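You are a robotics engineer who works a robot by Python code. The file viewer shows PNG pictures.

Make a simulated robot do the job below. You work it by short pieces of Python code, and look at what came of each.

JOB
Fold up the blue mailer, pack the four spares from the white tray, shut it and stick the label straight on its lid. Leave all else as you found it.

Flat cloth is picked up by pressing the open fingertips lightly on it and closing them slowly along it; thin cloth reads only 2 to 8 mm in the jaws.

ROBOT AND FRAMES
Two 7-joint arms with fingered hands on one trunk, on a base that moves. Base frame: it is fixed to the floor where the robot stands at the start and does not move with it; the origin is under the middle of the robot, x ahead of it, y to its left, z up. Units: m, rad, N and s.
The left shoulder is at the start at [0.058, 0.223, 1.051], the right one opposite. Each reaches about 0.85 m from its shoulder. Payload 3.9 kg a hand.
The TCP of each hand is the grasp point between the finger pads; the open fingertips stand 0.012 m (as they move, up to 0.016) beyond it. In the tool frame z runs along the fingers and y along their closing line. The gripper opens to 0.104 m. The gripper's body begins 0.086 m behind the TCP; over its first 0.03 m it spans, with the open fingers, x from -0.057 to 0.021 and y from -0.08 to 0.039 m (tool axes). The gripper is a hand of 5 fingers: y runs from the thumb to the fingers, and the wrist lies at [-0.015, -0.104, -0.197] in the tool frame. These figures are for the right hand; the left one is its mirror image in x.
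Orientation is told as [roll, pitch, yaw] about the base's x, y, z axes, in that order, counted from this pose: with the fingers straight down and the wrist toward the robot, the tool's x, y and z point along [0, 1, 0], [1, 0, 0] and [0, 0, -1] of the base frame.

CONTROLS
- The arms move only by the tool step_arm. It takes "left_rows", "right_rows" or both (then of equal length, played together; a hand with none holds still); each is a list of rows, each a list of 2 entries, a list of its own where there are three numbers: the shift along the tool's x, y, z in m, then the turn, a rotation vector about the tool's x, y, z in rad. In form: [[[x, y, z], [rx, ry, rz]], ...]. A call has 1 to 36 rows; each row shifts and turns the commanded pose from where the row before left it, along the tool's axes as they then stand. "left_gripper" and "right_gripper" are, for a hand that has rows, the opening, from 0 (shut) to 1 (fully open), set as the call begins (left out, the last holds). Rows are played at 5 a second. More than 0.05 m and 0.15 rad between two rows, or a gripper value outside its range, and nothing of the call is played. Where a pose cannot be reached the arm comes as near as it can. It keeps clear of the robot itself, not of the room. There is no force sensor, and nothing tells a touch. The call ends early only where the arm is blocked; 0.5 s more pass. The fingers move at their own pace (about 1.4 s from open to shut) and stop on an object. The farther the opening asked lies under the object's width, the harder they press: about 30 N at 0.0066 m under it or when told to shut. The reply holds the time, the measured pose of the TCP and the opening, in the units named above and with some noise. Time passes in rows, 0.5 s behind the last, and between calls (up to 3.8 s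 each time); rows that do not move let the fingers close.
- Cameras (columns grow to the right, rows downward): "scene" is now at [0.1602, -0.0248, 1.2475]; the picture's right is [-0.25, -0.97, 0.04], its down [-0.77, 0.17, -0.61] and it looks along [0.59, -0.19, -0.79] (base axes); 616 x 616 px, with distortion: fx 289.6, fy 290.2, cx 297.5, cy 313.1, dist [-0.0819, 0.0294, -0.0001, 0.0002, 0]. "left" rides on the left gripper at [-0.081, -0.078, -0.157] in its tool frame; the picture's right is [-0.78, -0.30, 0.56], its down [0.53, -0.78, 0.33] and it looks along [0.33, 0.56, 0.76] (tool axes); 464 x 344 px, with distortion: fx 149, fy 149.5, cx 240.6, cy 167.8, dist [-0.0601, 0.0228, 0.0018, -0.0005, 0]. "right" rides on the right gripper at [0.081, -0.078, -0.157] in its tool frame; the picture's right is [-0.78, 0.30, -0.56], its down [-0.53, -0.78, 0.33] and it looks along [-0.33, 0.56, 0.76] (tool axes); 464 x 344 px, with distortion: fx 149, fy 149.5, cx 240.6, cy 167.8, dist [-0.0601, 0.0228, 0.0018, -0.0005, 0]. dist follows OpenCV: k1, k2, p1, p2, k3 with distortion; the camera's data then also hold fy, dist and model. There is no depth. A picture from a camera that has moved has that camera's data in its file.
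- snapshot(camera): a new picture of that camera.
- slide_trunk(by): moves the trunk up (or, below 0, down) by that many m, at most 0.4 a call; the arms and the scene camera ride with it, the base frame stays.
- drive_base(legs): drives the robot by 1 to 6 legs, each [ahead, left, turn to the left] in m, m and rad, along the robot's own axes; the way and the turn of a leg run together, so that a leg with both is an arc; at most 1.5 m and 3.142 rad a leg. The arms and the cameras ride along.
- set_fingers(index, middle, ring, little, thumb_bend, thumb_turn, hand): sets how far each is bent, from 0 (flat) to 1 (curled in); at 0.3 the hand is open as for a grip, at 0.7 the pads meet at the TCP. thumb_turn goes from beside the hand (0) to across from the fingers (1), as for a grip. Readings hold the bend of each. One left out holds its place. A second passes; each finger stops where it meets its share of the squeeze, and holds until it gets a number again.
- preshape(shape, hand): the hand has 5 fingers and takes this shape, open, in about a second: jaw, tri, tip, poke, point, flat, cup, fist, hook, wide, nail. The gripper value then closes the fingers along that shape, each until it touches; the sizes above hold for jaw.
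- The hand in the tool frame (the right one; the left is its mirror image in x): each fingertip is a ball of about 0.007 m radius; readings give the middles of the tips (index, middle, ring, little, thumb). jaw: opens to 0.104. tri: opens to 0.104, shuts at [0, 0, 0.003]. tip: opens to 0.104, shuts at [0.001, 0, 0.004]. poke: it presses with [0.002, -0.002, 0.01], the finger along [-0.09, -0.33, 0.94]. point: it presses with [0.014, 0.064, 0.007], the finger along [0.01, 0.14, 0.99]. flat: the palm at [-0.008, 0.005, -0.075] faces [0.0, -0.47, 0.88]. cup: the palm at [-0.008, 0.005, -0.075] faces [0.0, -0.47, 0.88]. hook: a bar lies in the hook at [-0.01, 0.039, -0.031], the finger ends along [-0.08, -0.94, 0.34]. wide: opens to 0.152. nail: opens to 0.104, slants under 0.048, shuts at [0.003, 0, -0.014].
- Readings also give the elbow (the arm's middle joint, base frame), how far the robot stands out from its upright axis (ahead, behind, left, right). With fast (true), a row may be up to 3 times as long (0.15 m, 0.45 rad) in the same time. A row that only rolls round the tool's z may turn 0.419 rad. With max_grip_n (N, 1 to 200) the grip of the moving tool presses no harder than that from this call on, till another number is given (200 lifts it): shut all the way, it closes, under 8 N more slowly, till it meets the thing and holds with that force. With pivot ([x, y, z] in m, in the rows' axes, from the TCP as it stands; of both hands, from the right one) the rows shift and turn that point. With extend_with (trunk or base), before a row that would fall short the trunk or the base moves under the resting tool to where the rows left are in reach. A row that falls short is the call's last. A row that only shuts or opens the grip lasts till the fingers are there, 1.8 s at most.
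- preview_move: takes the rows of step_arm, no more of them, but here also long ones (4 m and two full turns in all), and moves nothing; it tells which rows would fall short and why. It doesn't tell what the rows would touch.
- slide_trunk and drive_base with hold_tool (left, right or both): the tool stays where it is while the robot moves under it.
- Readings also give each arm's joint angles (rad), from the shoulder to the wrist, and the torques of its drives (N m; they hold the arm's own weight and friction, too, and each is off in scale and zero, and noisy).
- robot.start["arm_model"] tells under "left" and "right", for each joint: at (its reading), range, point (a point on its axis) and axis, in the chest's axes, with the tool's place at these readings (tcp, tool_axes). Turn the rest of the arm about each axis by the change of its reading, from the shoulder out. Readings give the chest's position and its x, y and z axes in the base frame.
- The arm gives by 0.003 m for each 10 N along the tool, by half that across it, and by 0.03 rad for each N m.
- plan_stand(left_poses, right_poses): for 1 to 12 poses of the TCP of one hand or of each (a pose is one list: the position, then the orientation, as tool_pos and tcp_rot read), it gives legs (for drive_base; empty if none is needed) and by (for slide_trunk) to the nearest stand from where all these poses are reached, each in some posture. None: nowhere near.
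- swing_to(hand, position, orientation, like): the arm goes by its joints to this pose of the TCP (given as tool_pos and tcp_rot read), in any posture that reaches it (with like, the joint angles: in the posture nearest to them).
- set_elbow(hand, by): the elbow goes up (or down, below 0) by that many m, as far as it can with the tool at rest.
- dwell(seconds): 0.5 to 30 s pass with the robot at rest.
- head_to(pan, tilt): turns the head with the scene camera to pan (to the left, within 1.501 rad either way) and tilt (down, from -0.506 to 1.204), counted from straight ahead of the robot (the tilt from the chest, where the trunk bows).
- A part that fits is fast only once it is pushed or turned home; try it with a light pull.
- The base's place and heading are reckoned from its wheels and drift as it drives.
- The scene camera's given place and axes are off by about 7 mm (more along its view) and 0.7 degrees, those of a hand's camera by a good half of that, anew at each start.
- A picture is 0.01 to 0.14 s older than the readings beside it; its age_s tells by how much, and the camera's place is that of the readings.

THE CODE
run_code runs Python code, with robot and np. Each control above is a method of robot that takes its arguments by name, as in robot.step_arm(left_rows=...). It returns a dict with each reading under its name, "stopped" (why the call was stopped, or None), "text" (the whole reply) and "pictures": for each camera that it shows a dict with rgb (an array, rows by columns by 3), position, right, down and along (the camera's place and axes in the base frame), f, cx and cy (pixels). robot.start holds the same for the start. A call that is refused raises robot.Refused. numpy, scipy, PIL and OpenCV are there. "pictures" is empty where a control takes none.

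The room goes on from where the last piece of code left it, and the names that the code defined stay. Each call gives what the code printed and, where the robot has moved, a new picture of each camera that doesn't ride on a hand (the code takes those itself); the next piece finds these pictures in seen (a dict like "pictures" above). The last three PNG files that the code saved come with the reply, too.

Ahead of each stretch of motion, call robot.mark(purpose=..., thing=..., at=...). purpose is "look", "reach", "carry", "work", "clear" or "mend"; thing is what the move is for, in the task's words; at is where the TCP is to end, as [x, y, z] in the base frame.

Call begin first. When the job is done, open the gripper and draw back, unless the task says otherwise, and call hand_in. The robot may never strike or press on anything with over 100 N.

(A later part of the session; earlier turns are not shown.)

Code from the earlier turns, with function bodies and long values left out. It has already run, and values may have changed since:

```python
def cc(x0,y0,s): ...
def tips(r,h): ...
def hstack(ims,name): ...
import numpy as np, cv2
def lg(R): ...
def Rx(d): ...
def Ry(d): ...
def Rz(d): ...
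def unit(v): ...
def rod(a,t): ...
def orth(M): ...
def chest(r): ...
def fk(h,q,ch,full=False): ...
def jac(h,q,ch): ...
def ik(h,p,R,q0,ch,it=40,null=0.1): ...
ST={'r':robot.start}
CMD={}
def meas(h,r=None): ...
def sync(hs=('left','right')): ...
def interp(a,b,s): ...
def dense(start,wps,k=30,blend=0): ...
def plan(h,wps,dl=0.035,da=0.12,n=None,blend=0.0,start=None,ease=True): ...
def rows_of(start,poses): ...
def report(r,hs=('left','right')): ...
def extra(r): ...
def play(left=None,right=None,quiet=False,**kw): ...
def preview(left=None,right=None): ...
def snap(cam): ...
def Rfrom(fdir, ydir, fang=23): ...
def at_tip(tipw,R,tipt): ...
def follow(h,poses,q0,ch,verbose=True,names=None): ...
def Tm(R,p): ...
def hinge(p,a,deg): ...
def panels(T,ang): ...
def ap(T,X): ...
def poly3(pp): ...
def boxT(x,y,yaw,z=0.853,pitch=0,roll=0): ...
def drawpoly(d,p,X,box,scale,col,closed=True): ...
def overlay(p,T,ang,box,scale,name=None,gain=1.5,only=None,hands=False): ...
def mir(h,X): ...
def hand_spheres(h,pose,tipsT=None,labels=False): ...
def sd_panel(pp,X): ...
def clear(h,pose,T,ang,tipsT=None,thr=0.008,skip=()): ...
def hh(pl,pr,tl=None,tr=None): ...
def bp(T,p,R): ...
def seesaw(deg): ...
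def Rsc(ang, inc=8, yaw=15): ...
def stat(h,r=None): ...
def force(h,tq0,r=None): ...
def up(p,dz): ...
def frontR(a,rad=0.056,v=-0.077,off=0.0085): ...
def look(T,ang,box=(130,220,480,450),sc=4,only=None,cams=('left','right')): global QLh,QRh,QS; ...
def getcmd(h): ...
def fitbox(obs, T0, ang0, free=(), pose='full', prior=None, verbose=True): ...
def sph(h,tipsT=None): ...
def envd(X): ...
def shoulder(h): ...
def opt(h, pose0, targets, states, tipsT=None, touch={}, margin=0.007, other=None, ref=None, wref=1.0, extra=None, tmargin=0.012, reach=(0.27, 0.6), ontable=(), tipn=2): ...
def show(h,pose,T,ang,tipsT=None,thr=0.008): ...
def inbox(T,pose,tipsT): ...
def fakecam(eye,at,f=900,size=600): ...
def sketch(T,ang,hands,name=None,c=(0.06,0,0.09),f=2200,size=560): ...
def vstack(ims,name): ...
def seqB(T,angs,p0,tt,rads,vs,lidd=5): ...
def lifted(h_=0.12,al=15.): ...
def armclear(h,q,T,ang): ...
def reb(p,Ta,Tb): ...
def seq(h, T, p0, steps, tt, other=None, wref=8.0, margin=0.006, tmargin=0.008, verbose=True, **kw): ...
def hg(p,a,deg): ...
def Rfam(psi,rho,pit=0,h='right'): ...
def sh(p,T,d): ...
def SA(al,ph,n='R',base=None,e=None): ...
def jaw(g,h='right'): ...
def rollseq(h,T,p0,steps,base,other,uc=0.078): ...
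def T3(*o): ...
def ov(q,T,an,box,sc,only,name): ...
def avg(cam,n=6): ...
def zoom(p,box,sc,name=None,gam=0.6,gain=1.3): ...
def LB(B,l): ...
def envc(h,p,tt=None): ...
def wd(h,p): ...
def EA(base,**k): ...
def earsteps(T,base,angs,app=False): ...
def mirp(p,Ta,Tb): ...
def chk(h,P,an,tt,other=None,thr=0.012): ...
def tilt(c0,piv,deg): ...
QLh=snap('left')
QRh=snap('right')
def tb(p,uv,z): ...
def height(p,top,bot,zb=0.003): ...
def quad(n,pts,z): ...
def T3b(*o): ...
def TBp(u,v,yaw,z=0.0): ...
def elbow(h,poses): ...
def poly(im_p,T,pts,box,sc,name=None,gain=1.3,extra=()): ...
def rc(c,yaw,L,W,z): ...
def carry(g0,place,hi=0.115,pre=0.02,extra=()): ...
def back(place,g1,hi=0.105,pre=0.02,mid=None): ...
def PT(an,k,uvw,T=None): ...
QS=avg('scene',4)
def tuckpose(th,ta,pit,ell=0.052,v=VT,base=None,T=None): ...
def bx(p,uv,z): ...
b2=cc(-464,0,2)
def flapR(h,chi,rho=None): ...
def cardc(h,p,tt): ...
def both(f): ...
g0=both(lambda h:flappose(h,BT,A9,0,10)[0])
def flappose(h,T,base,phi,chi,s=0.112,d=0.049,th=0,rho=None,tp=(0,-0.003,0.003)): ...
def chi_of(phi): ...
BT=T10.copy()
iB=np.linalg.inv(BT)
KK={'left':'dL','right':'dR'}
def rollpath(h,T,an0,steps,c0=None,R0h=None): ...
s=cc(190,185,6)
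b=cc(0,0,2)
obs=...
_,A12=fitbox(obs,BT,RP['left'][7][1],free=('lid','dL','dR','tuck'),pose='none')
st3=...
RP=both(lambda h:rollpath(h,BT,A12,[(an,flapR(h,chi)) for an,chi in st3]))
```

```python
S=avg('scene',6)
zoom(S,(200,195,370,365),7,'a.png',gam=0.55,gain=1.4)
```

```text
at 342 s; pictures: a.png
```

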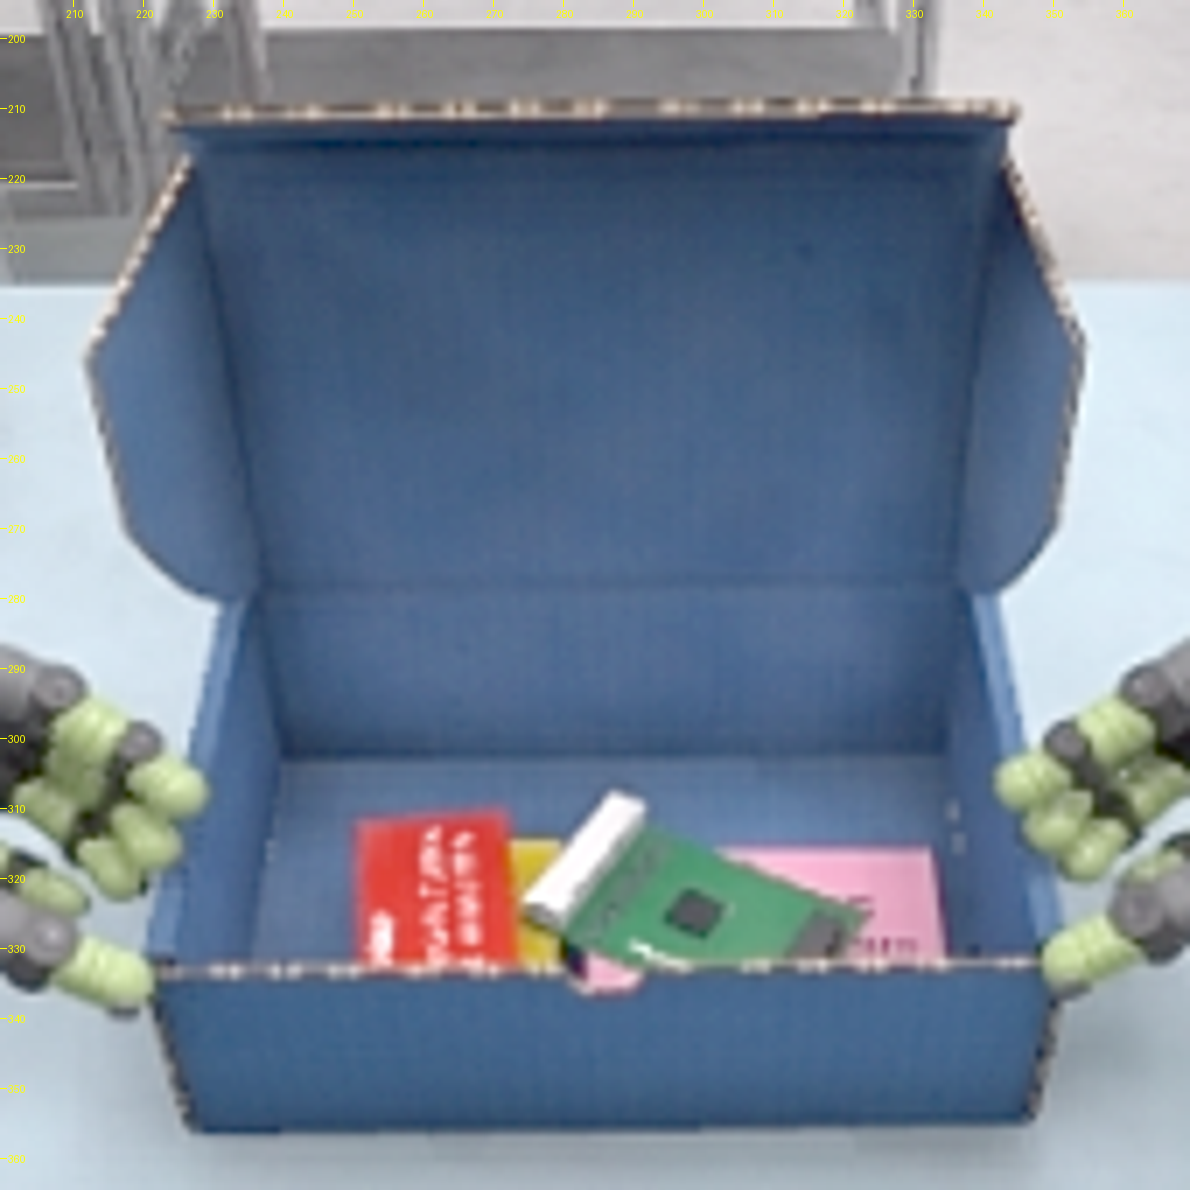

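```python
s=cc(200,195,7)
obs=[(S,'tuck',(0.452,0.103),s(165,118)),(S,'tuck',(0.452,-0.103),s(1020,110)),(S,'dL',(0.356,0.1765),s(88,358)),(S,'dR',(0.356,-0.1765),s(1083,345)),(S,'dL',(0.299,0.1765),s(125,530)),(S,'dR',(0.299,-0.1765),s(1058,520)),
(QLh,'dL',(0.356,0.1765),b(507,175)),(QRh,'dR',(0.356,-0.1765),b2(1368,183)),(QLh,'dR',(0.356,-0.1765),b(715,262)),(QRh,'dL',(0.356,0.1765),b2(1170,265)),(QLh,'lid',(0.39,0.1135),b(519,97)),(QRh,'lid',(0.39,-0.1135),b2(1367,101)),(QLh,'tuck',(0.452,-0.103),b(762,189)),(QRh,'tuck',(0.452,0.103),b2(1124,191))]
_,A13=fitbox(obs,BT,EA(A12,dL=65,dR=65,lid=1),free=('lid','dL','dR','tuck'),pose='none')
GS=0.42
def strad(h,T,base,th,phi,psi=27,rho=64,roll=18,s=0.108,d=0.040,g=GS,wt=0.0105):
    an=EA(base,lid=th,dL=phi,dR=phi);k=KK[h];sg=1 if h=='left' else -1
    thw=th+base['B']-90
    R=T[:3,:3]@Ry(-(thw+roll))@Rfam(psi,rho,0,h)
    tt=jaw(g,h)
    return at_tip(PT(an,k,[0.236+s,sg*(0.1135+d),-wt],T),R,tt[4]),an
for psi,roll,g in ((27,18,0.42),(27,18,0.46),(22,18,0.42),(32,18,0.46)):
    p,an=strad('right',BT,A13,5,99,psi=psi,roll=roll,g=g)
    X=ap(np.linalg.inv(panels(BT,an)['lid'][0]),p[0]+jaw(g,'right')@p[1].T);X[:,0]-=0.236
    print(psi,roll,g,X.round(4).tolist(),wd('right',p),show('right',p,BT,an,jaw(g,'right'),thr=0.012))
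```

```text
pos [ 0.5791 -0.2028  0.854 ] rpy [0.  0.  8.7] {'lid': np.float64(0.5), 'dL': np.float64(71.4), 'dR': np.float64(76.9), 'tuck': np.float64(58.5)} res [-0.1 -1.8 -0.4 -1.8  0.3 -0.1 -0.1  0.7  0.7  0.9 -0.4  1.3 -2.8  0.6  3.8  3.8 -1.8 -0.2  2.8  1.7 -0.8 -2.6  1.   0.  -0.8  0.1  1.4  3. ]
27 18 0.42 [[0.1283, -0.0865, -0.0069], [0.1145, -0.0928, -0.0147], [0.104, -0.102, -0.0243], [0.0986, -0.1175, -0.0342], [0.108, -0.1161, 0.0394]] 0.565 lid:f0 -2 tuck:f0 12 dR:t 2
27 18 0.46 [[0.1294, -0.0847, -0.0104], [0.1157, -0.0909, -0.0182], [0.105, -0.1001, -0.0278], [0.0996, -0.1157, -0.0375], [0.108, -0.1161, 0.0394]] 0.566 lid:f0 1 dR:t 2
22 18 0.42 [[0.129, -0.091, -0.0092], [0.1151, -0.0976, -0.0165], [0.1043, -0.1072, -0.0252], [0.0984, -0.1234, -0.0339], [0.108, -0.1161, 0.0394]] 0.549 lid:f0 0 dR:t 2
32 18 0.46 [[0.1285, -0.0801, -0.0076], [0.1149, -0.0861, -0.0159], [0.1045, -0.0947, -0.0262], [0.0995, -0.1096, -0.0373], [0.108, -0.1161, 0.0394]] 0.581 lid:f0 -1 dR:t 2
at 342 s; pictures: none, as the robot has not moved
```

```python
GS=0.45
c0=both(lambda h:strad(h,BT,A13,3,98,g=GS)[0])
def off_(h,p,lat,back_): 
    sg=1 if h=='left' else -1
    return sh(p,BT,[back_,sg*lat,0])
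print(ap(iB,off_('right',c0['right'],0.045,0.02)[0]),ap(iB,c0['right'][0]))
def appr(h):
    sg=1 if h=='left' else -1
    p0=CMD[h];pre=off_(h,c0[h],0.05,0.022)
    w1=interp(p0,pre,0.12);w1=(ap(BT,[0.045,sg*0.15,0.115]),w1[1])
    w2=interp(p0,pre,0.65);w2=(ap(BT,[0.125,sg*0.205,0.175]),w2[1])
    return plan(h,[w1,w2,pre],n=9,blend=0.03)+plan(h,[c0[h]],n=4,start=pre)
PA=both(appr)
SW=both(lambda h:[strad(h,BT,A13,th,98,g=GS) for th in (9,16,23,30,37,44,50,56,61)])
for h in PA:
    print(h);chk(h,PA[h],A13,jaw(GS,h),thr=0.015)
    for p,an in SW[h][2::3]: print(round(an['lid']),ap(iB,p[0]).round(3),wd(h,p),show(h,p,BT,an,jaw(GS,h),thr=0.015),round(envc(h,p,jaw(GS,h)),3))
rr=preview(left=PA['left']+[x[0] for x in SW['left']],right=PA['right']+[x[0] for x in SW['right']])
for h in PA: follow(h,PA[h][4::4]+[x[0] for x in SW[h]][2::3],ST['r'][h+'_joint angles'],chest(ST['r']))
```

```text
[ 0.1654 -0.1498  0.192 ] [ 0.1454 -0.1048  0.192 ]
left
[0.038 0.134 0.103] [-62.  -1.  -1.] 0.408 sL:f1 14 bL:f1 14 env 0.067 
[0.05  0.151 0.117] [-62.  -3.  -4.] 0.429  env 0.083 
[0.067 0.165 0.132] [-61.  -5.  -7.] 0.455  env 0.08 
[0.085 0.178 0.145] [-60.  -7. -11.] 0.483  env 0.06 
[0.104 0.19  0.159] [-60.  -9. -14.] 0.513  env 0.045 
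[0.124 0.196 0.173] [-58. -12. -18.] 0.544  env 0.035 
[0.144 0.183 0.183] [-57. -14. -23.] 0.569  env 0.031 
[0.16  0.164 0.189] [-56. -16. -27.] 0.59  env 0.014 
[0.167 0.155 0.192] [-55. -17. -28.] 0.599  env 0.005 
[0.163 0.146 0.192] [-55. -17. -28.] 0.593  env 0.01 
[0.156 0.129 0.192] [-55. -17. -28.] 0.582 lid:f0 6 dL:f0 6 env 0.025 
[0.149 0.112 0.192] [-55. -17. -28.] 0.572 lid:f0 -2 tuck:f0 10 dL:t -5 env 0.042 
[0.145 0.105 0.192] [-55. -17. -28.] 0.567 lid:f0 -5 tuck:f0 7 dL:t -6 env 0.05 
23 [0.106 0.105 0.179] 0.511 lid:f0 1 tuck:f0 13 dL:t 2 0.088
44 [0.072 0.105 0.152] 0.472 lid:f0 1 tuck:f0 13 dL:t 2 0.121
61 [0.054 0.105 0.123] 0.464 lid:f0 1 tuck:f0 13 dL:t 2 sL:t 13 bL:t 13 iL:t 12 0.077
right
[ 0.04  -0.132  0.1  ] [62. -1.  1.] 0.414 sR:f1 11 bR:f1 12 env 0.064 
[ 0.05  -0.15   0.116] [62. -3.  4.] 0.432  env 0.082 
[ 0.066 -0.165  0.131] [61. -5.  7.] 0.457  env 0.098 
[ 0.085 -0.177  0.145] [60. -7. 10.] 0.485  env 0.113 
[ 0.103 -0.19   0.159] [60. -9. 14.] 0.514  env 0.123 
[ 0.124 -0.196  0.173] [ 58. -12.  18.] 0.546  env 0.137 
[ 0.144 -0.183  0.182] [ 57. -14.  22.] 0.572  env 0.155 
[ 0.16  -0.164  0.189] [ 56. -16.  27.] 0.593  env 0.166 
[ 0.167 -0.155  0.192] [ 55. -17.  28.] 0.603  env 0.17 
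[ 0.163 -0.146  0.192] [ 55. -17.  28.] 0.597  env 0.17 
[ 0.156 -0.129  0.192] [ 55. -17.  28.] 0.587 lid:f0 6 dR:f0 6 env 0.17 
[ 0.149 -0.112  0.192] [ 55. -17.  28.] 0.577 lid:f0 -2 tuck:f0 10 dR:t -6 env 0.17 
[ 0.145 -0.105  0.192] [ 55. -17.  28.] 0.572 lid:f0 -5 tuck:f0 7 dR:t -8 env 0.17 
23 [ 0.106 -0.105  0.179] 0.515 lid:f0 1 tuck:f0 13 dR:t 2 0.149
44 [ 0.072 -0.105  0.152] 0.476 lid:f0 1 tuck:f0 13 dR:t 2 0.105
61 [ 0.054 -0.105  0.123] 0.468 lid:f0 1 tuck:f0 13 dR:t 2 sR:t 13 bR:t 13 iR:t 12 0.067
every row is in reach
left fingertips at the last pose, as now bent (base frame): [[0.615, -0.102, 0.982], [0.629, -0.09, 0.978], [0.64, -0.077, 0.979], [0.647, -0.061, 0.984], [0.609, -0.069, 0.931]]
right fingertips at the last pose, as now bent (base frame): [[0.644, -0.29, 0.979], [0.66, -0.298, 0.978], [0.674, -0.305, 0.979], [0.687, -0.319, 0.984], [0.646, -0.322, 0.931]]
0 [ 0.87  0.71 -0.36  1.37  1.79 -1.13  0.2 ] worst 0.0 elbow [0.27 0.18 0.97] wrist [0.55 0.19 1.08]
1 [ 1.25  0.44 -0.42  0.77  1.81 -1.38 -0.26] worst 0.0 elbow [0.37 0.11 1.04] wrist [0.66 0.18 1.11]
2 [ 1.14  0.44 -0.43  1.04  1.77 -1.27 -0.09] worst 0.0 elbow [0.36 0.11 1.01] wrist [0.64 0.13 1.11]
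3 [ 0.89  0.5  -0.32  1.38  1.77 -1.12 -0.31] worst 0.0 elbow [0.31 0.12 0.95] wrist [0.58 0.12 1.08]
4 [ 0.65  0.46 -0.17  1.58  1.8  -1.04 -0.7 ] worst 0.0 elbow [0.26 0.11 0.9 ] wrist [0.54 0.11 1.03]
5 [ 0.49  0.37 -0.05  1.62  1.87 -1.08 -1.12] worst 0.0 elbow [0.23 0.08 0.87] wrist [0.51 0.11 0.98]
0 [ 0.88  0.63 -0.35  1.37  1.72 -1.15  0.21] worst 0.0 elbow [ 0.4  -0.65  0.97] wrist [ 0.67 -0.58  1.08]
1 [ 1.27  0.37 -0.41  0.73  1.77 -1.37 -0.27] worst 0.0 elbow [ 0.47 -0.57  1.04] wrist [ 0.77 -0.54  1.11]
2 [ 1.15  0.36 -0.43  1.    1.73 -1.27 -0.1 ] worst 0.0 elbow [ 0.46 -0.57  1.01] wrist [ 0.74 -0.5   1.11]
3 [ 0.91  0.43 -0.33  1.36  1.73 -1.12 -0.31] worst 0.0 elbow [ 0.42 -0.59  0.95] wrist [ 0.68 -0.51  1.08]
4 [ 0.68  0.4  -0.2   1.56  1.77 -1.04 -0.7 ] worst 0.0 elbow [ 0.37 -0.6   0.9 ] wrist [ 0.63 -0.51  1.03]
5 [ 0.52  0.33 -0.09  1.6   1.84 -1.07 -1.12] worst 0.0 elbow [ 0.33 -0.58  0.87] wrist [ 0.61 -0.52  0.98]
at 342 s; pictures: scene
```

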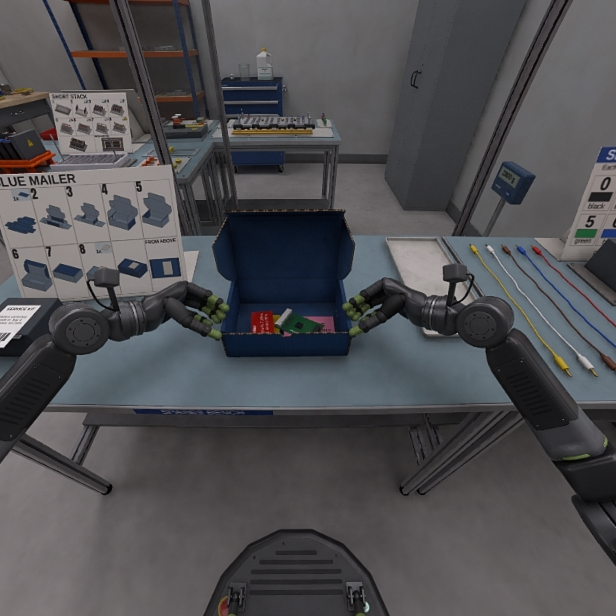

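```python
print(min(cardc('left',p,jaw(GS,'left'))[0] for p in PA['left'][4:]))
robot.mark(purpose='mend',thing="mailer's dust flaps and lid",at=[float(x) for x in c0['right'][0]])
r=play(left=PA['left'],right=PA['right'],left_gripper=GS,right_gripper=GS)
for h in g0: stat(h);print(r[h+'_fingertips'])
look(BT,EA(A13,lid=3,dL=98,dR=98),box=(190,185,390,365),sc=6)
```

```text
0.07183654551520376
left pos [ 0.7061 -0.0774  1.045 ] err mm [-0.8 -0.3 -1. ] rot err [ 0.004  0.005 -0.003] w 0.0455 q [1.133, 0.461, -0.456, 1.068, 1.791, -1.255, -0.08]
right pos [ 0.7394 -0.2838  1.0461] err mm [0.7 0.6 0.1] rot err [-0.003  0.002 -0.002] w 0.047 q [1.14, 0.361, -0.41, 1.038, 1.703, -1.271, -0.072]
left err [-0.8 -0.3 -1. ] tips z [1.0499 1.0362 1.0265 1.022  1.0268] bend [0.52, 0.52, 0.52, 0.52, 0.53, 1.0] tq [16.21, 1.54, 4.51, 5.14, 1.14, 0.41, 0.03]
[[-0.0066, 0.0301, 0.0036], [0.0103, 0.0302, 0.0045], [0.0263, 0.031, -0.0001], [0.041, 0.0326, -0.0121], [0.0013, -0.0309, 0.0023]]
right err [0.7 0.6 0.1] tips z [1.0503 1.037  1.0248 1.0218 1.0276] bend [0.52, 0.52, 0.52, 0.52, 0.51, 1.0] tq [20.1, 0.49, 3.57, 4.81, 1.07, 0.56, -0.08]
[[0.006, 0.0297, 0.0039], [-0.011, 0.0309, 0.0045], [-0.0285, 0.0309, 0.0018], [-0.0427, 0.0329, -0.0118], [-0.0006, -0.0318, 0.0032]]
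at 345 s; pictures: scene, a.png, b.png
```

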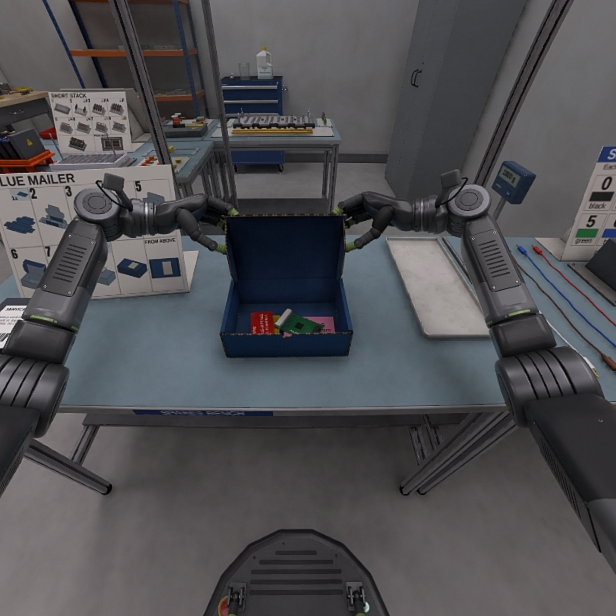

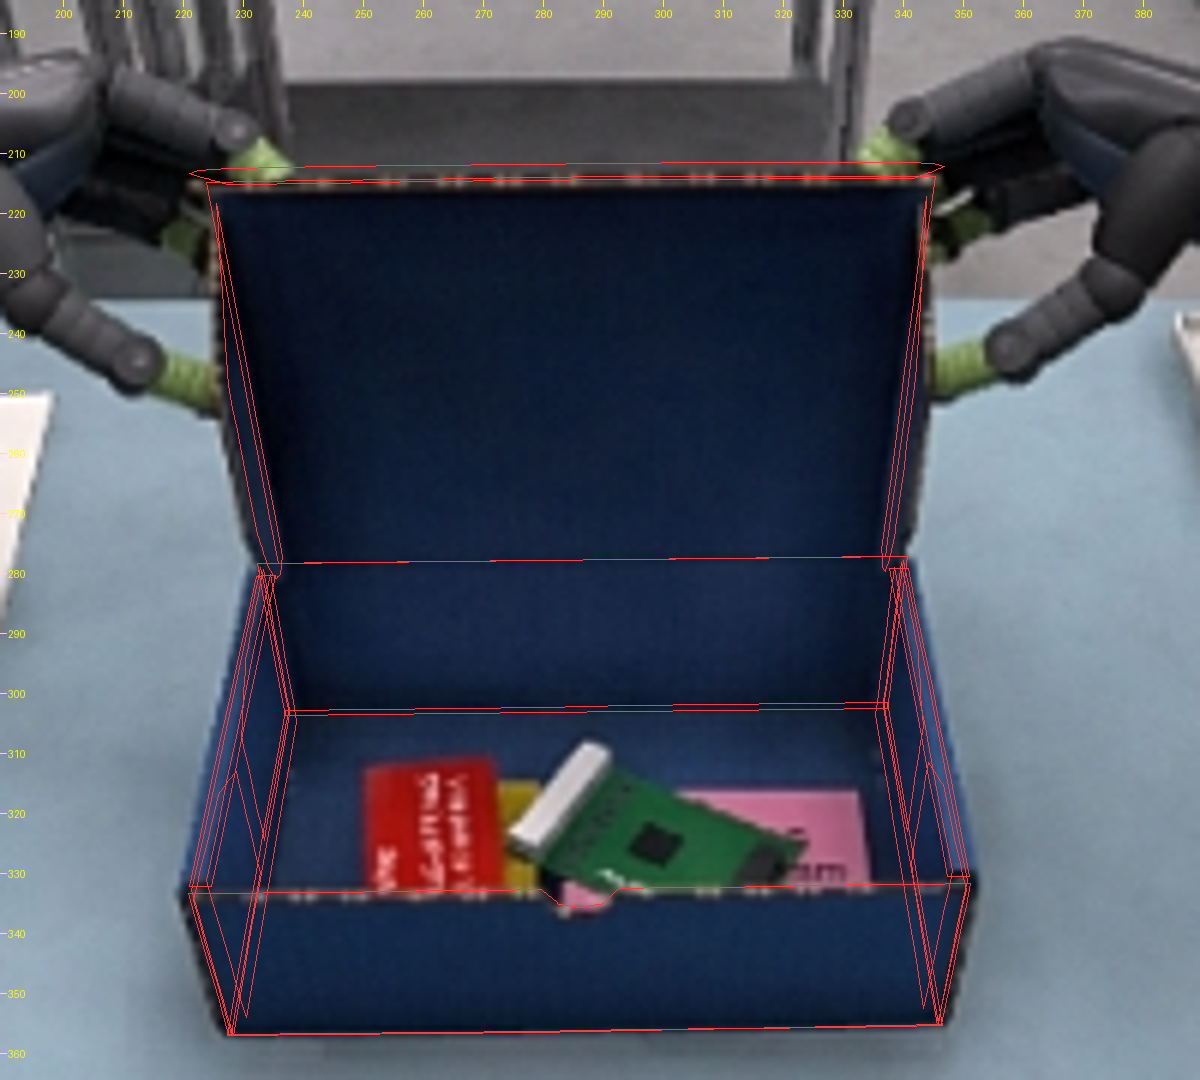

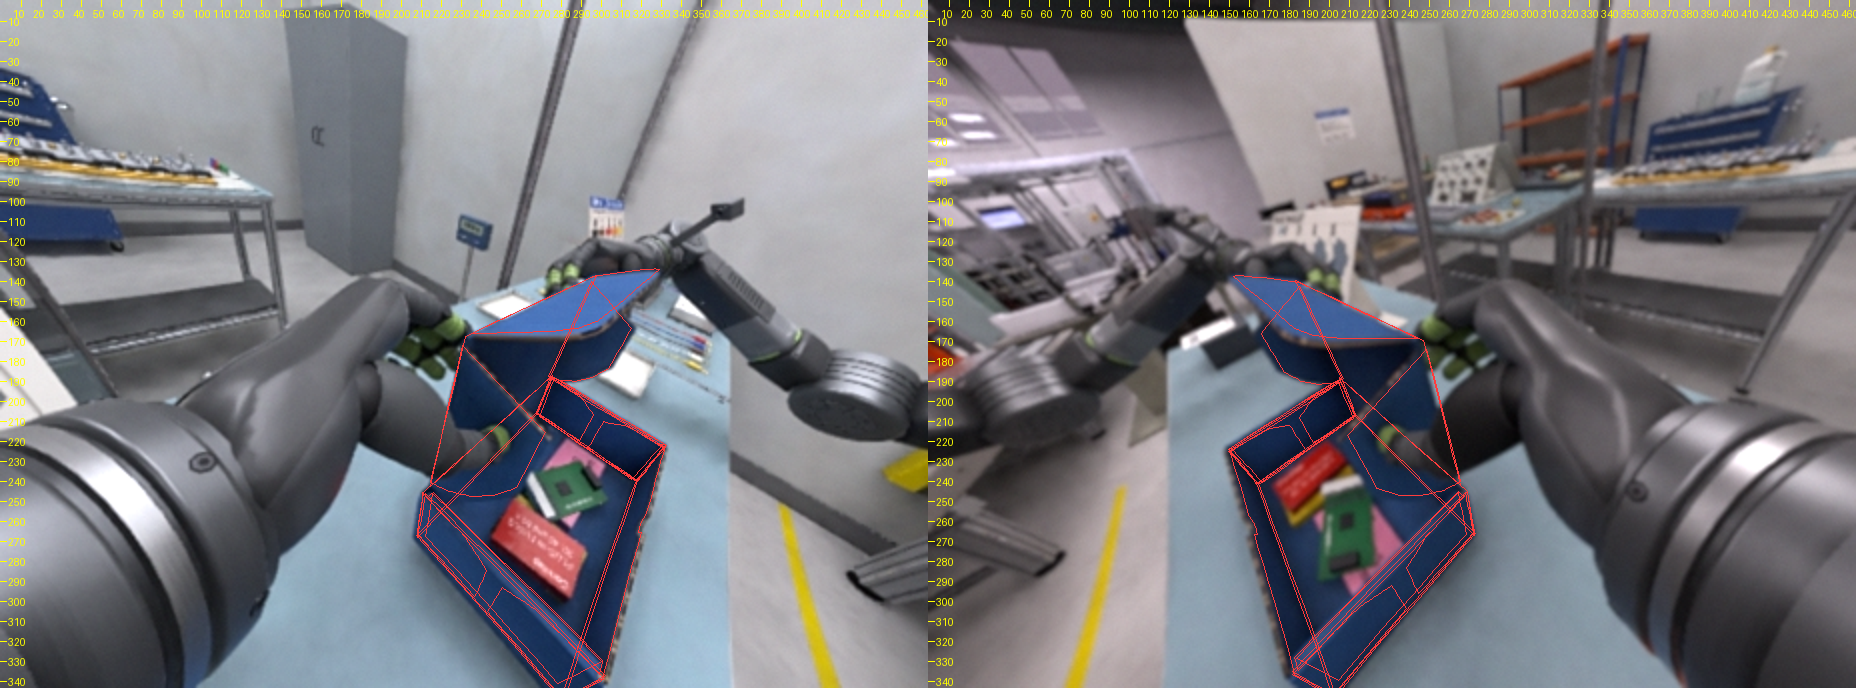

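```python
s=cc(190,185,6)
obs=[(QS,'tuck',(0.452,0.103),s(198,185)),(QS,'tuck',(0.452,-0.103),s(940,178)),(QS,'dL',(0.356,0.1765),s(218,385)),(QS,'dR',(0.356,-0.1765),s(930,378)),(QS,'dL',(0.299,0.1765),s(243,520)),(QS,'dR',(0.299,-0.1765),s(915,510)),
(QLh,'dL',(0.356,0.1765),b(551,440)),(QRh,'dR',(0.356,-0.1765),b2(1338,440)),(QLh,'lid',(0.39,0.1135),b(465,338)),(QRh,'lid',(0.39,-0.1135),b2(1424,340))]
_,A14=fitbox(obs,BT,EA(A13,lid=3,dL=98,dR=98),free=('lid','dL','dR'),pose='none')
for h,k in KK.items(): print(h,ap(np.linalg.inv(panels(BT,A14)[k][0]),tips(ST['r'],h)).round(4)[4],ap(np.linalg.inv(panels(BT,A14)['lid'][0]),tips(ST['r'],h)).round(4)[0])
```

```text
pos [ 0.5791 -0.2028  0.854 ] rpy [0.  0.  8.7] {'lid': np.float64(3.4), 'dL': np.float64(94.6), 'dR': np.float64(94.6)} res [-0.5 -1.8 -0.4 -1.8 -0.4  0.8 -0.3  0.7  0.5  2.9 -1.3  3.3 -3.5 -0.8  5.6  0.3  0.9 -0.5 -0.9  0.8]
left [ 0.3426  0.1533 -0.0087] [ 0.3643  0.0855 -0.0091]
right [ 0.3434 -0.1531 -0.0077] [ 0.3646 -0.0854 -0.0106]
at 345 s; pictures: none, as the robot has not moved
```

```python
SW=both(lambda h:[strad(h,BT,A13,th,98.5,g=GS,wt=0.0078) for th in (6,12,19,26,33,40,46,52,57,61)])
robot.mark(purpose='work',thing="mailer's lid",at=[float(x) for x in SW['right'][-1][0][0]])
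r=play(left=[x[0] for x in SW['left']],right=[x[0] for x in SW['right']])
for h in g0: stat(h);print(r[h+'_elbow'])
A15=SW['left'][-1][1]
look(BT,A15,box=(190,215,390,385),sc=6)
```

```text
left pos [ 0.6169 -0.0931  0.9791] err mm [0.1 0.9 2.2] rot err [-0.003  0.006 -0.   ] w 0.0461 q [0.49, 0.415, -0.089, 1.637, 1.913, -1.03, -1.121]
right pos [ 0.6473 -0.2957  0.9777] err mm [-0.4 -0.4  0.8] rot err [ 0.001 -0.003 -0.005] w 0.0475 q [0.518, 0.344, -0.12, 1.625, 1.852, -1.03, -1.117]
left err [0.1 0.9 2.2] tips z [0.9965 0.996  0.9988 1.006  0.9432] bend [0.52, 0.52, 0.52, 0.52, 0.52, 1.0] tq [10.66, 4.55, 2.89, 5.61, 0.83, 0.29, 0.03]
[0.2291, 0.0903, 0.8709]
right err [-0.4 -0.4  0.8] tips z [0.9956 0.9954 0.9967 1.0051 0.9414] bend [0.53, 0.52, 0.52, 0.52, 0.52, 1.0] tq [13.32, 3.01, 2.18, 4.86, 0.69, 0.28, -0.02]
[0.3348, -0.5875, 0.8703]
at 348 s; pictures: scene, a.png, b.png
```

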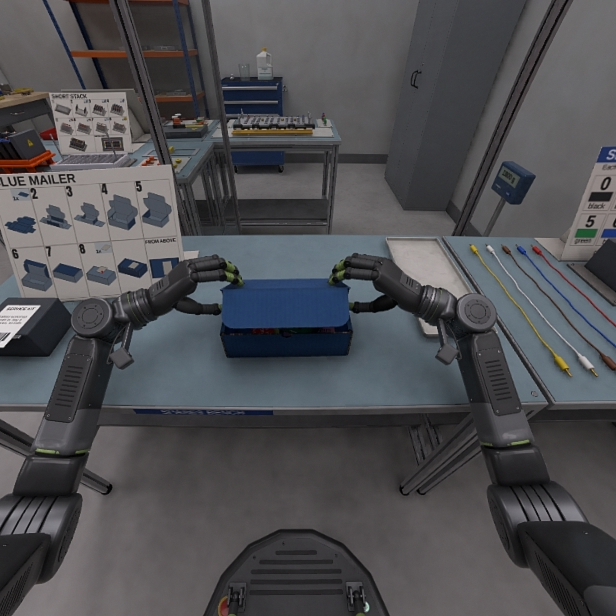

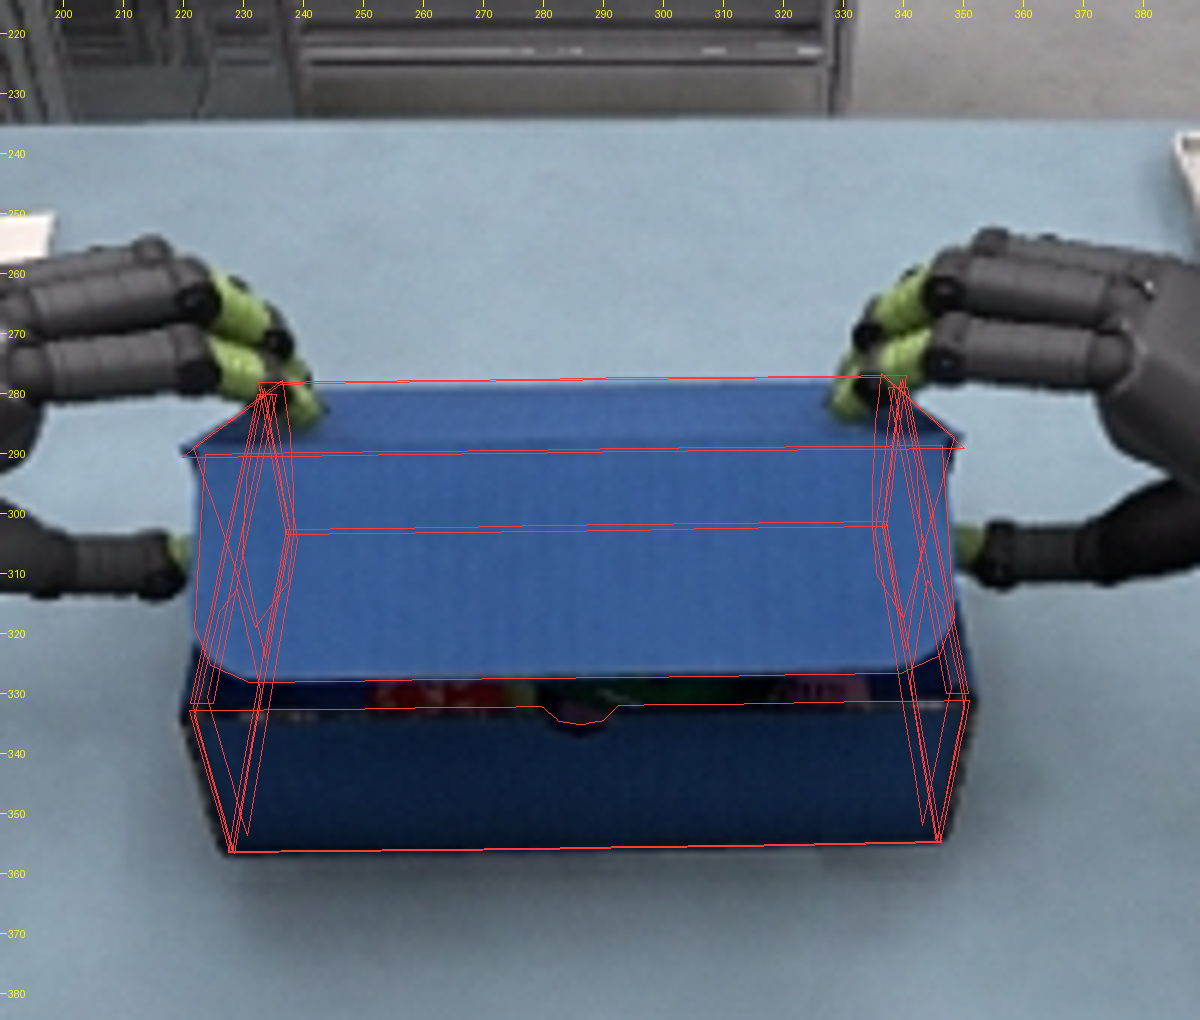

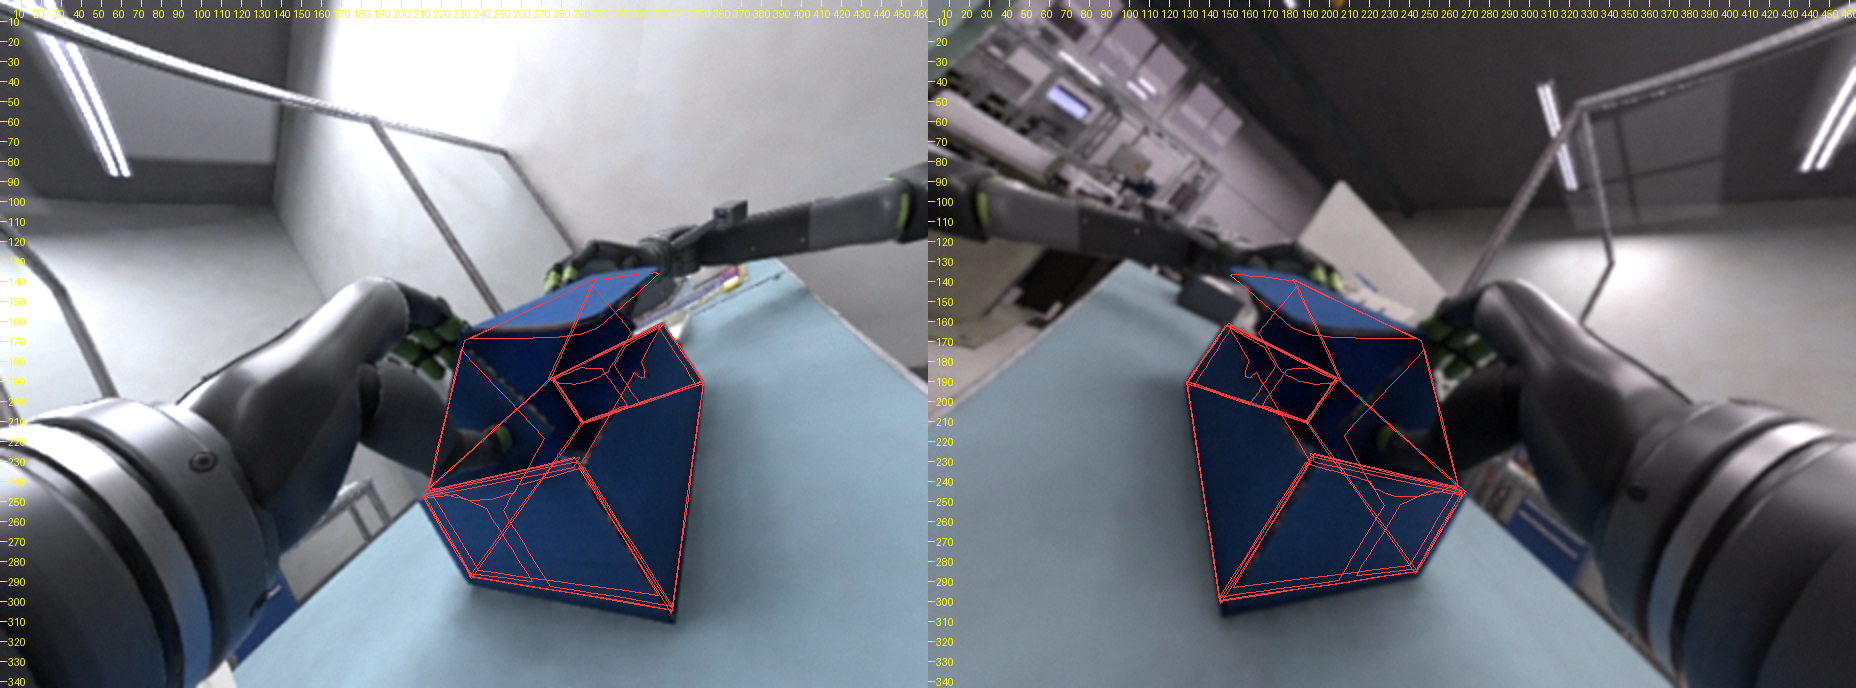

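```python
GB=0.75
def stopL(psi,rho,pit,v=0.078,z=0.058,gap=0.002,g=GB):
    R=BT[:3,:3]@Ry(-pit)@Rfam(psi,rho,0,'left')
    return at_tip(ap(BT,[0.1615+0.00125+0.0095+gap,v,z]),R,jaw(g,'left')[0])
for a in ((35,50,15),(38,45,15),(40,50,20),(38,55,12)):
    p=stopL(*a);tt=jaw(GB,'left')
    print(a,ap(iB,p[0]+tt@p[1].T).round(3).tolist(),wd('left',p),cardc('left',p,tt),round(envc('left',p,tt),3))
    for th in (30,70): print('   ',show('left',p,BT,EA(A15,lid=th,dL=90,dR=90),tt,thr=0.012))
```

```text
(35, 50, 15) [[0.174, 0.078, 0.058], [0.183, 0.086, 0.046], [0.195, 0.097, 0.039], [0.206, 0.116, 0.04], [0.105, 0.135, 0.035]] 0.583 (np.float64(0.07784194919936356), '') 0.024
    B:f0 5 lid:f0 9 eBL:t 6 sL:t 6 iL:t 12
    B:f0 5 lid:f0 8 eBL:t 6 sL:t 6 iL:t 12
(38, 45, 15) [[0.174, 0.078, 0.058], [0.184, 0.087, 0.048], [0.196, 0.098, 0.042], [0.208, 0.116, 0.045], [0.108, 0.139, 0.037]] 0.58 (np.float64(0.08168097961198424), '') 0.025
    B:f0 5 lid:f0 8 eBL:t 10 sL:t 10
    B:f0 5 lid:f0 8 eBL:t 10 sL:t 10
(40, 50, 20) [[0.174, 0.078, 0.058], [0.185, 0.086, 0.048], [0.198, 0.096, 0.041], [0.21, 0.113, 0.044], [0.112, 0.141, 0.031]] 0.592 (np.float64(0.07253754693968828), '') 0.019
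    B:f0 5 lid:f0 8 eBL:t 12 sL:t 12
    B:f0 5 lid:f0 8 eBL:t 12 sL:t 12
(38, 55, 12) [[0.174, 0.078, 0.058], [0.183, 0.085, 0.045], [0.194, 0.095, 0.036], [0.206, 0.113, 0.035], [0.107, 0.138, 0.039]] 0.611 (np.float64(0.053972633461661285), '') 0.009
    B:f0 5 lid:f0 10 eBL:t 9 sL:t 9
    B:f0 5 lid:f0 10 eBL:t 9 sL:t 9
at 348 s; pictures: none, as the robot has not moved
```

```python
def lidpose(h,th,psi,roll=18,rho=64,vv=0.083,w=-0.0095):
    an=EA(A15,lid=th,dL=91,dR=91);sg=1 if h=='left' else -1
    R=BT[:3,:3]@Ry(-(th+A15['B']-90+roll))@Rfam(psi,rho,0,h)
    return at_tip(PT(an,'lid',[0.365,sg*vv,w]),R,jaw(GS,h)[0]),an
R1=both(lambda h:[lidpose(h,th,psi,roll) for th,psi,roll in ((62,33,18),(62,39,18),(57,42,20),(50,42,24),(43,42,28),(36,42,32))])
for h in R1:
    print(ap(iB,CMD[h][0]).round(3))
    for p,an in R1[h]: print(ap(iB,p[0]).round(3),wd(h,p),show(h,p,BT,an,jaw(GS,h),thr=0.012))
robot.mark(purpose='clear',thing="mailer's dust flaps",at=[float(x) for x in R1['right'][-1][0][0]])
r=play(left=[x[0] for x in R1['left']],right=[x[0] for x in R1['right']])
look(BT,EA(A15,lid=40,dL=91,dR=91),box=(190,215,390,385),sc=6)
```

```text
[0.054 0.102 0.123]
[0.053 0.104 0.123] 0.46 lid:f0 0 dL:t -1
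[0.054 0.107 0.125] 0.458 lid:f0 0 dL:t 4
[0.06  0.108 0.135] 0.464 lid:f0 0 dL:t 6
[0.069 0.108 0.147] 0.474 lid:f0 0 dL:t 6
[0.08  0.108 0.158] 0.486 lid:f0 0 tuck:f0 12 dL:t 6
[0.092 0.108 0.167] 0.5 lid:f0 0 tuck:f0 10 dL:t 6
[ 0.054 -0.102  0.123]
[ 0.053 -0.104  0.123] 0.464 lid:f0 0 dR:t -1
[ 0.054 -0.107  0.125] 0.462 lid:f0 0 dR:t 4
[ 0.06  -0.108  0.135] 0.468 lid:f0 0 dR:t 6
[ 0.069 -0.108  0.147] 0.478 lid:f0 0 dR:t 6
[ 0.08  -0.108  0.158] 0.49 lid:f0 0 tuck:f0 12 dR:t 6
[ 0.092 -0.108  0.167] 0.504 lid:f0 0 tuck:f0 10 dR:t 6
left pos [ 0.653  -0.0819  1.0211] err mm [-0.7  0.5  0.3] rot err [0.005 0.002 0.002] w 0.0457 q [0.873, 0.524, -0.305, 1.461, 1.787, -1.194, -0.798]
right pos [ 0.6868 -0.2963  1.0215] err mm [ 0.5 -1.   0.7] rot err [-0.     0.002  0.004] w 0.0465 q [0.897, 0.431, -0.305, 1.433, 1.724, -1.215, -0.789]
at 349 s; pictures: scene, a.png, b.png
```

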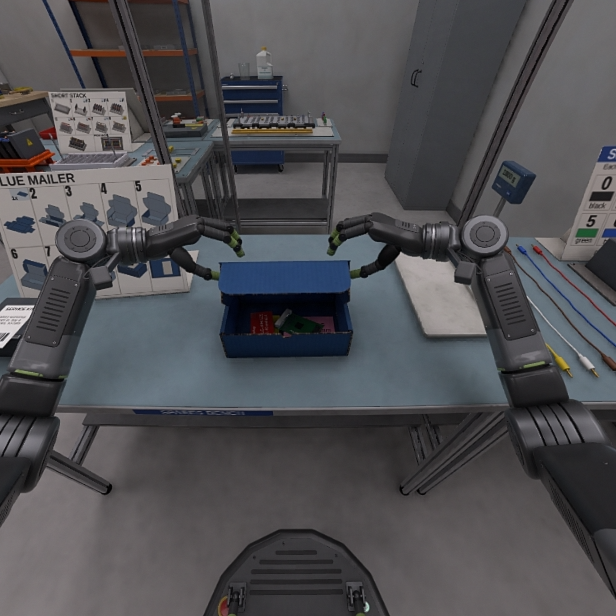

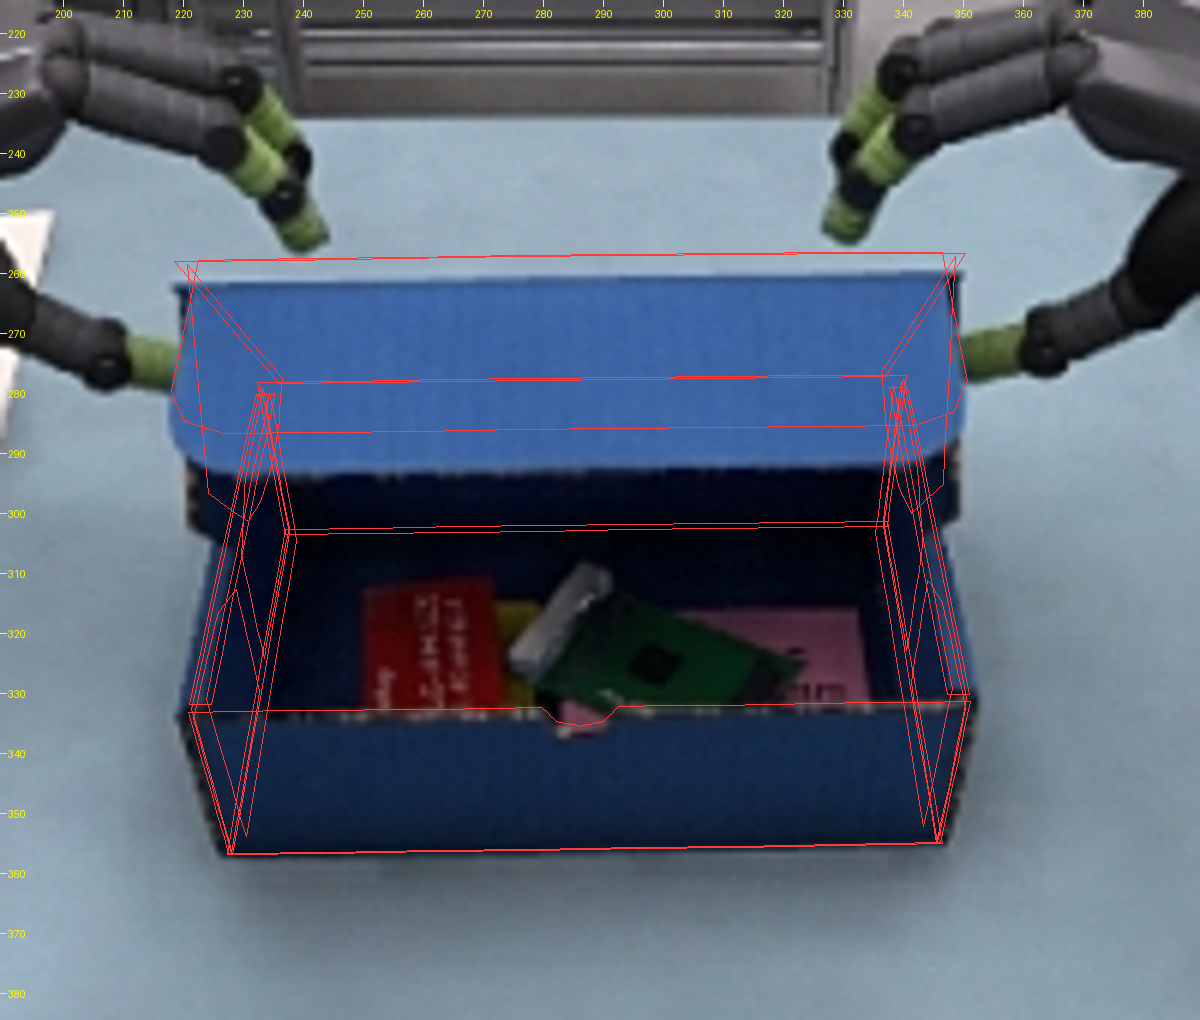

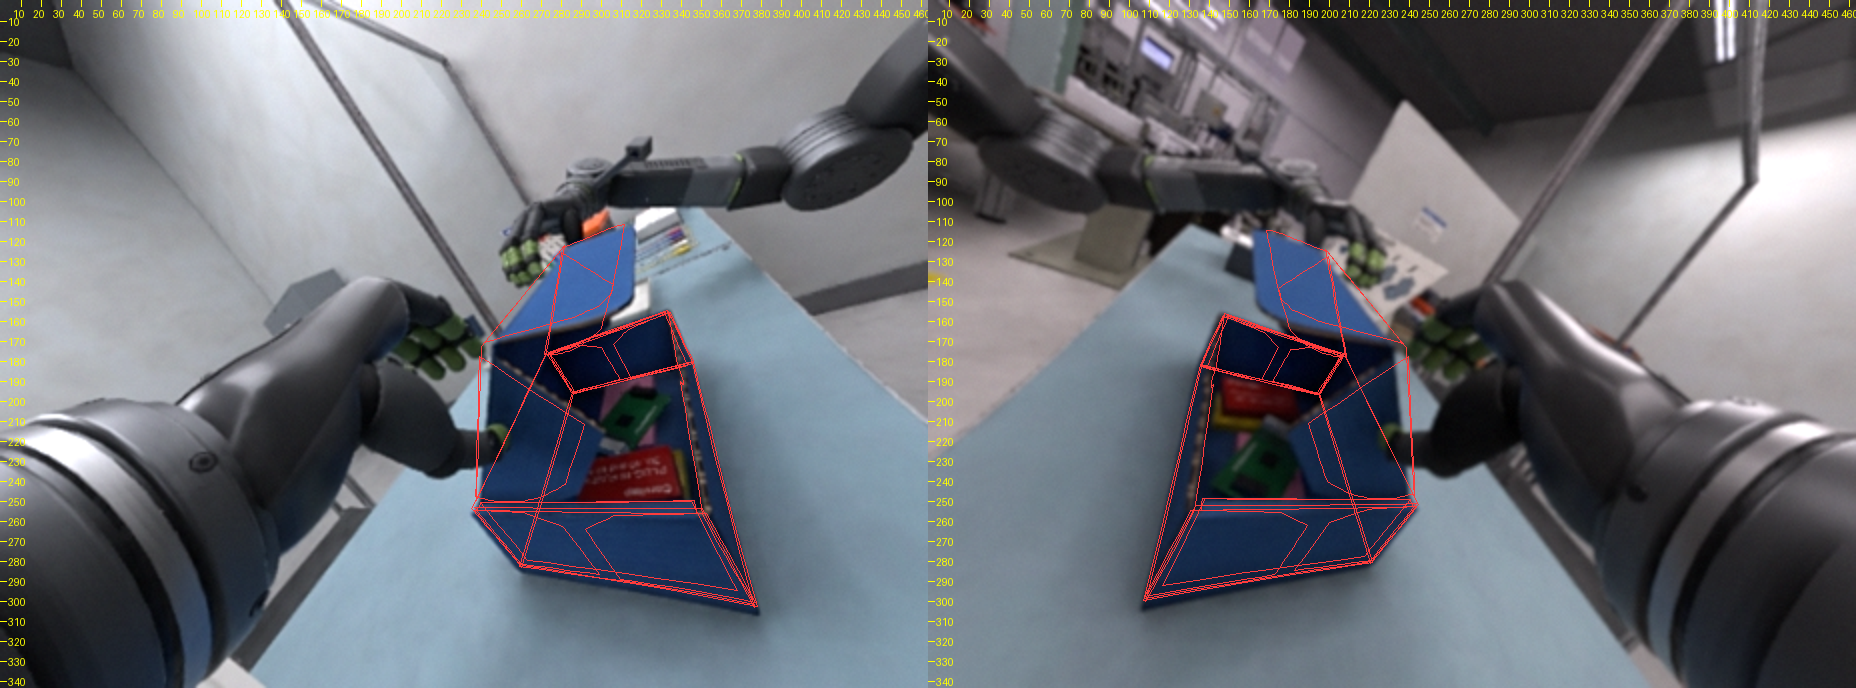

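```python
S=avg('scene',6);Ql=avg('left',5);Qr=avg('right',5)
zoom(S,(210,250,360,345),9,'a.png',gam=0.45,gain=1.5)
hstack([zoom(Ql,(225,110,385,270),5,None,gam=0.5,gain=1.4),zoom(Qr,(95,110,255,270),5,None,gam=0.5,gain=1.4)],'b.png')
```

```text
at 349 s; pictures: a.png, b.png
```

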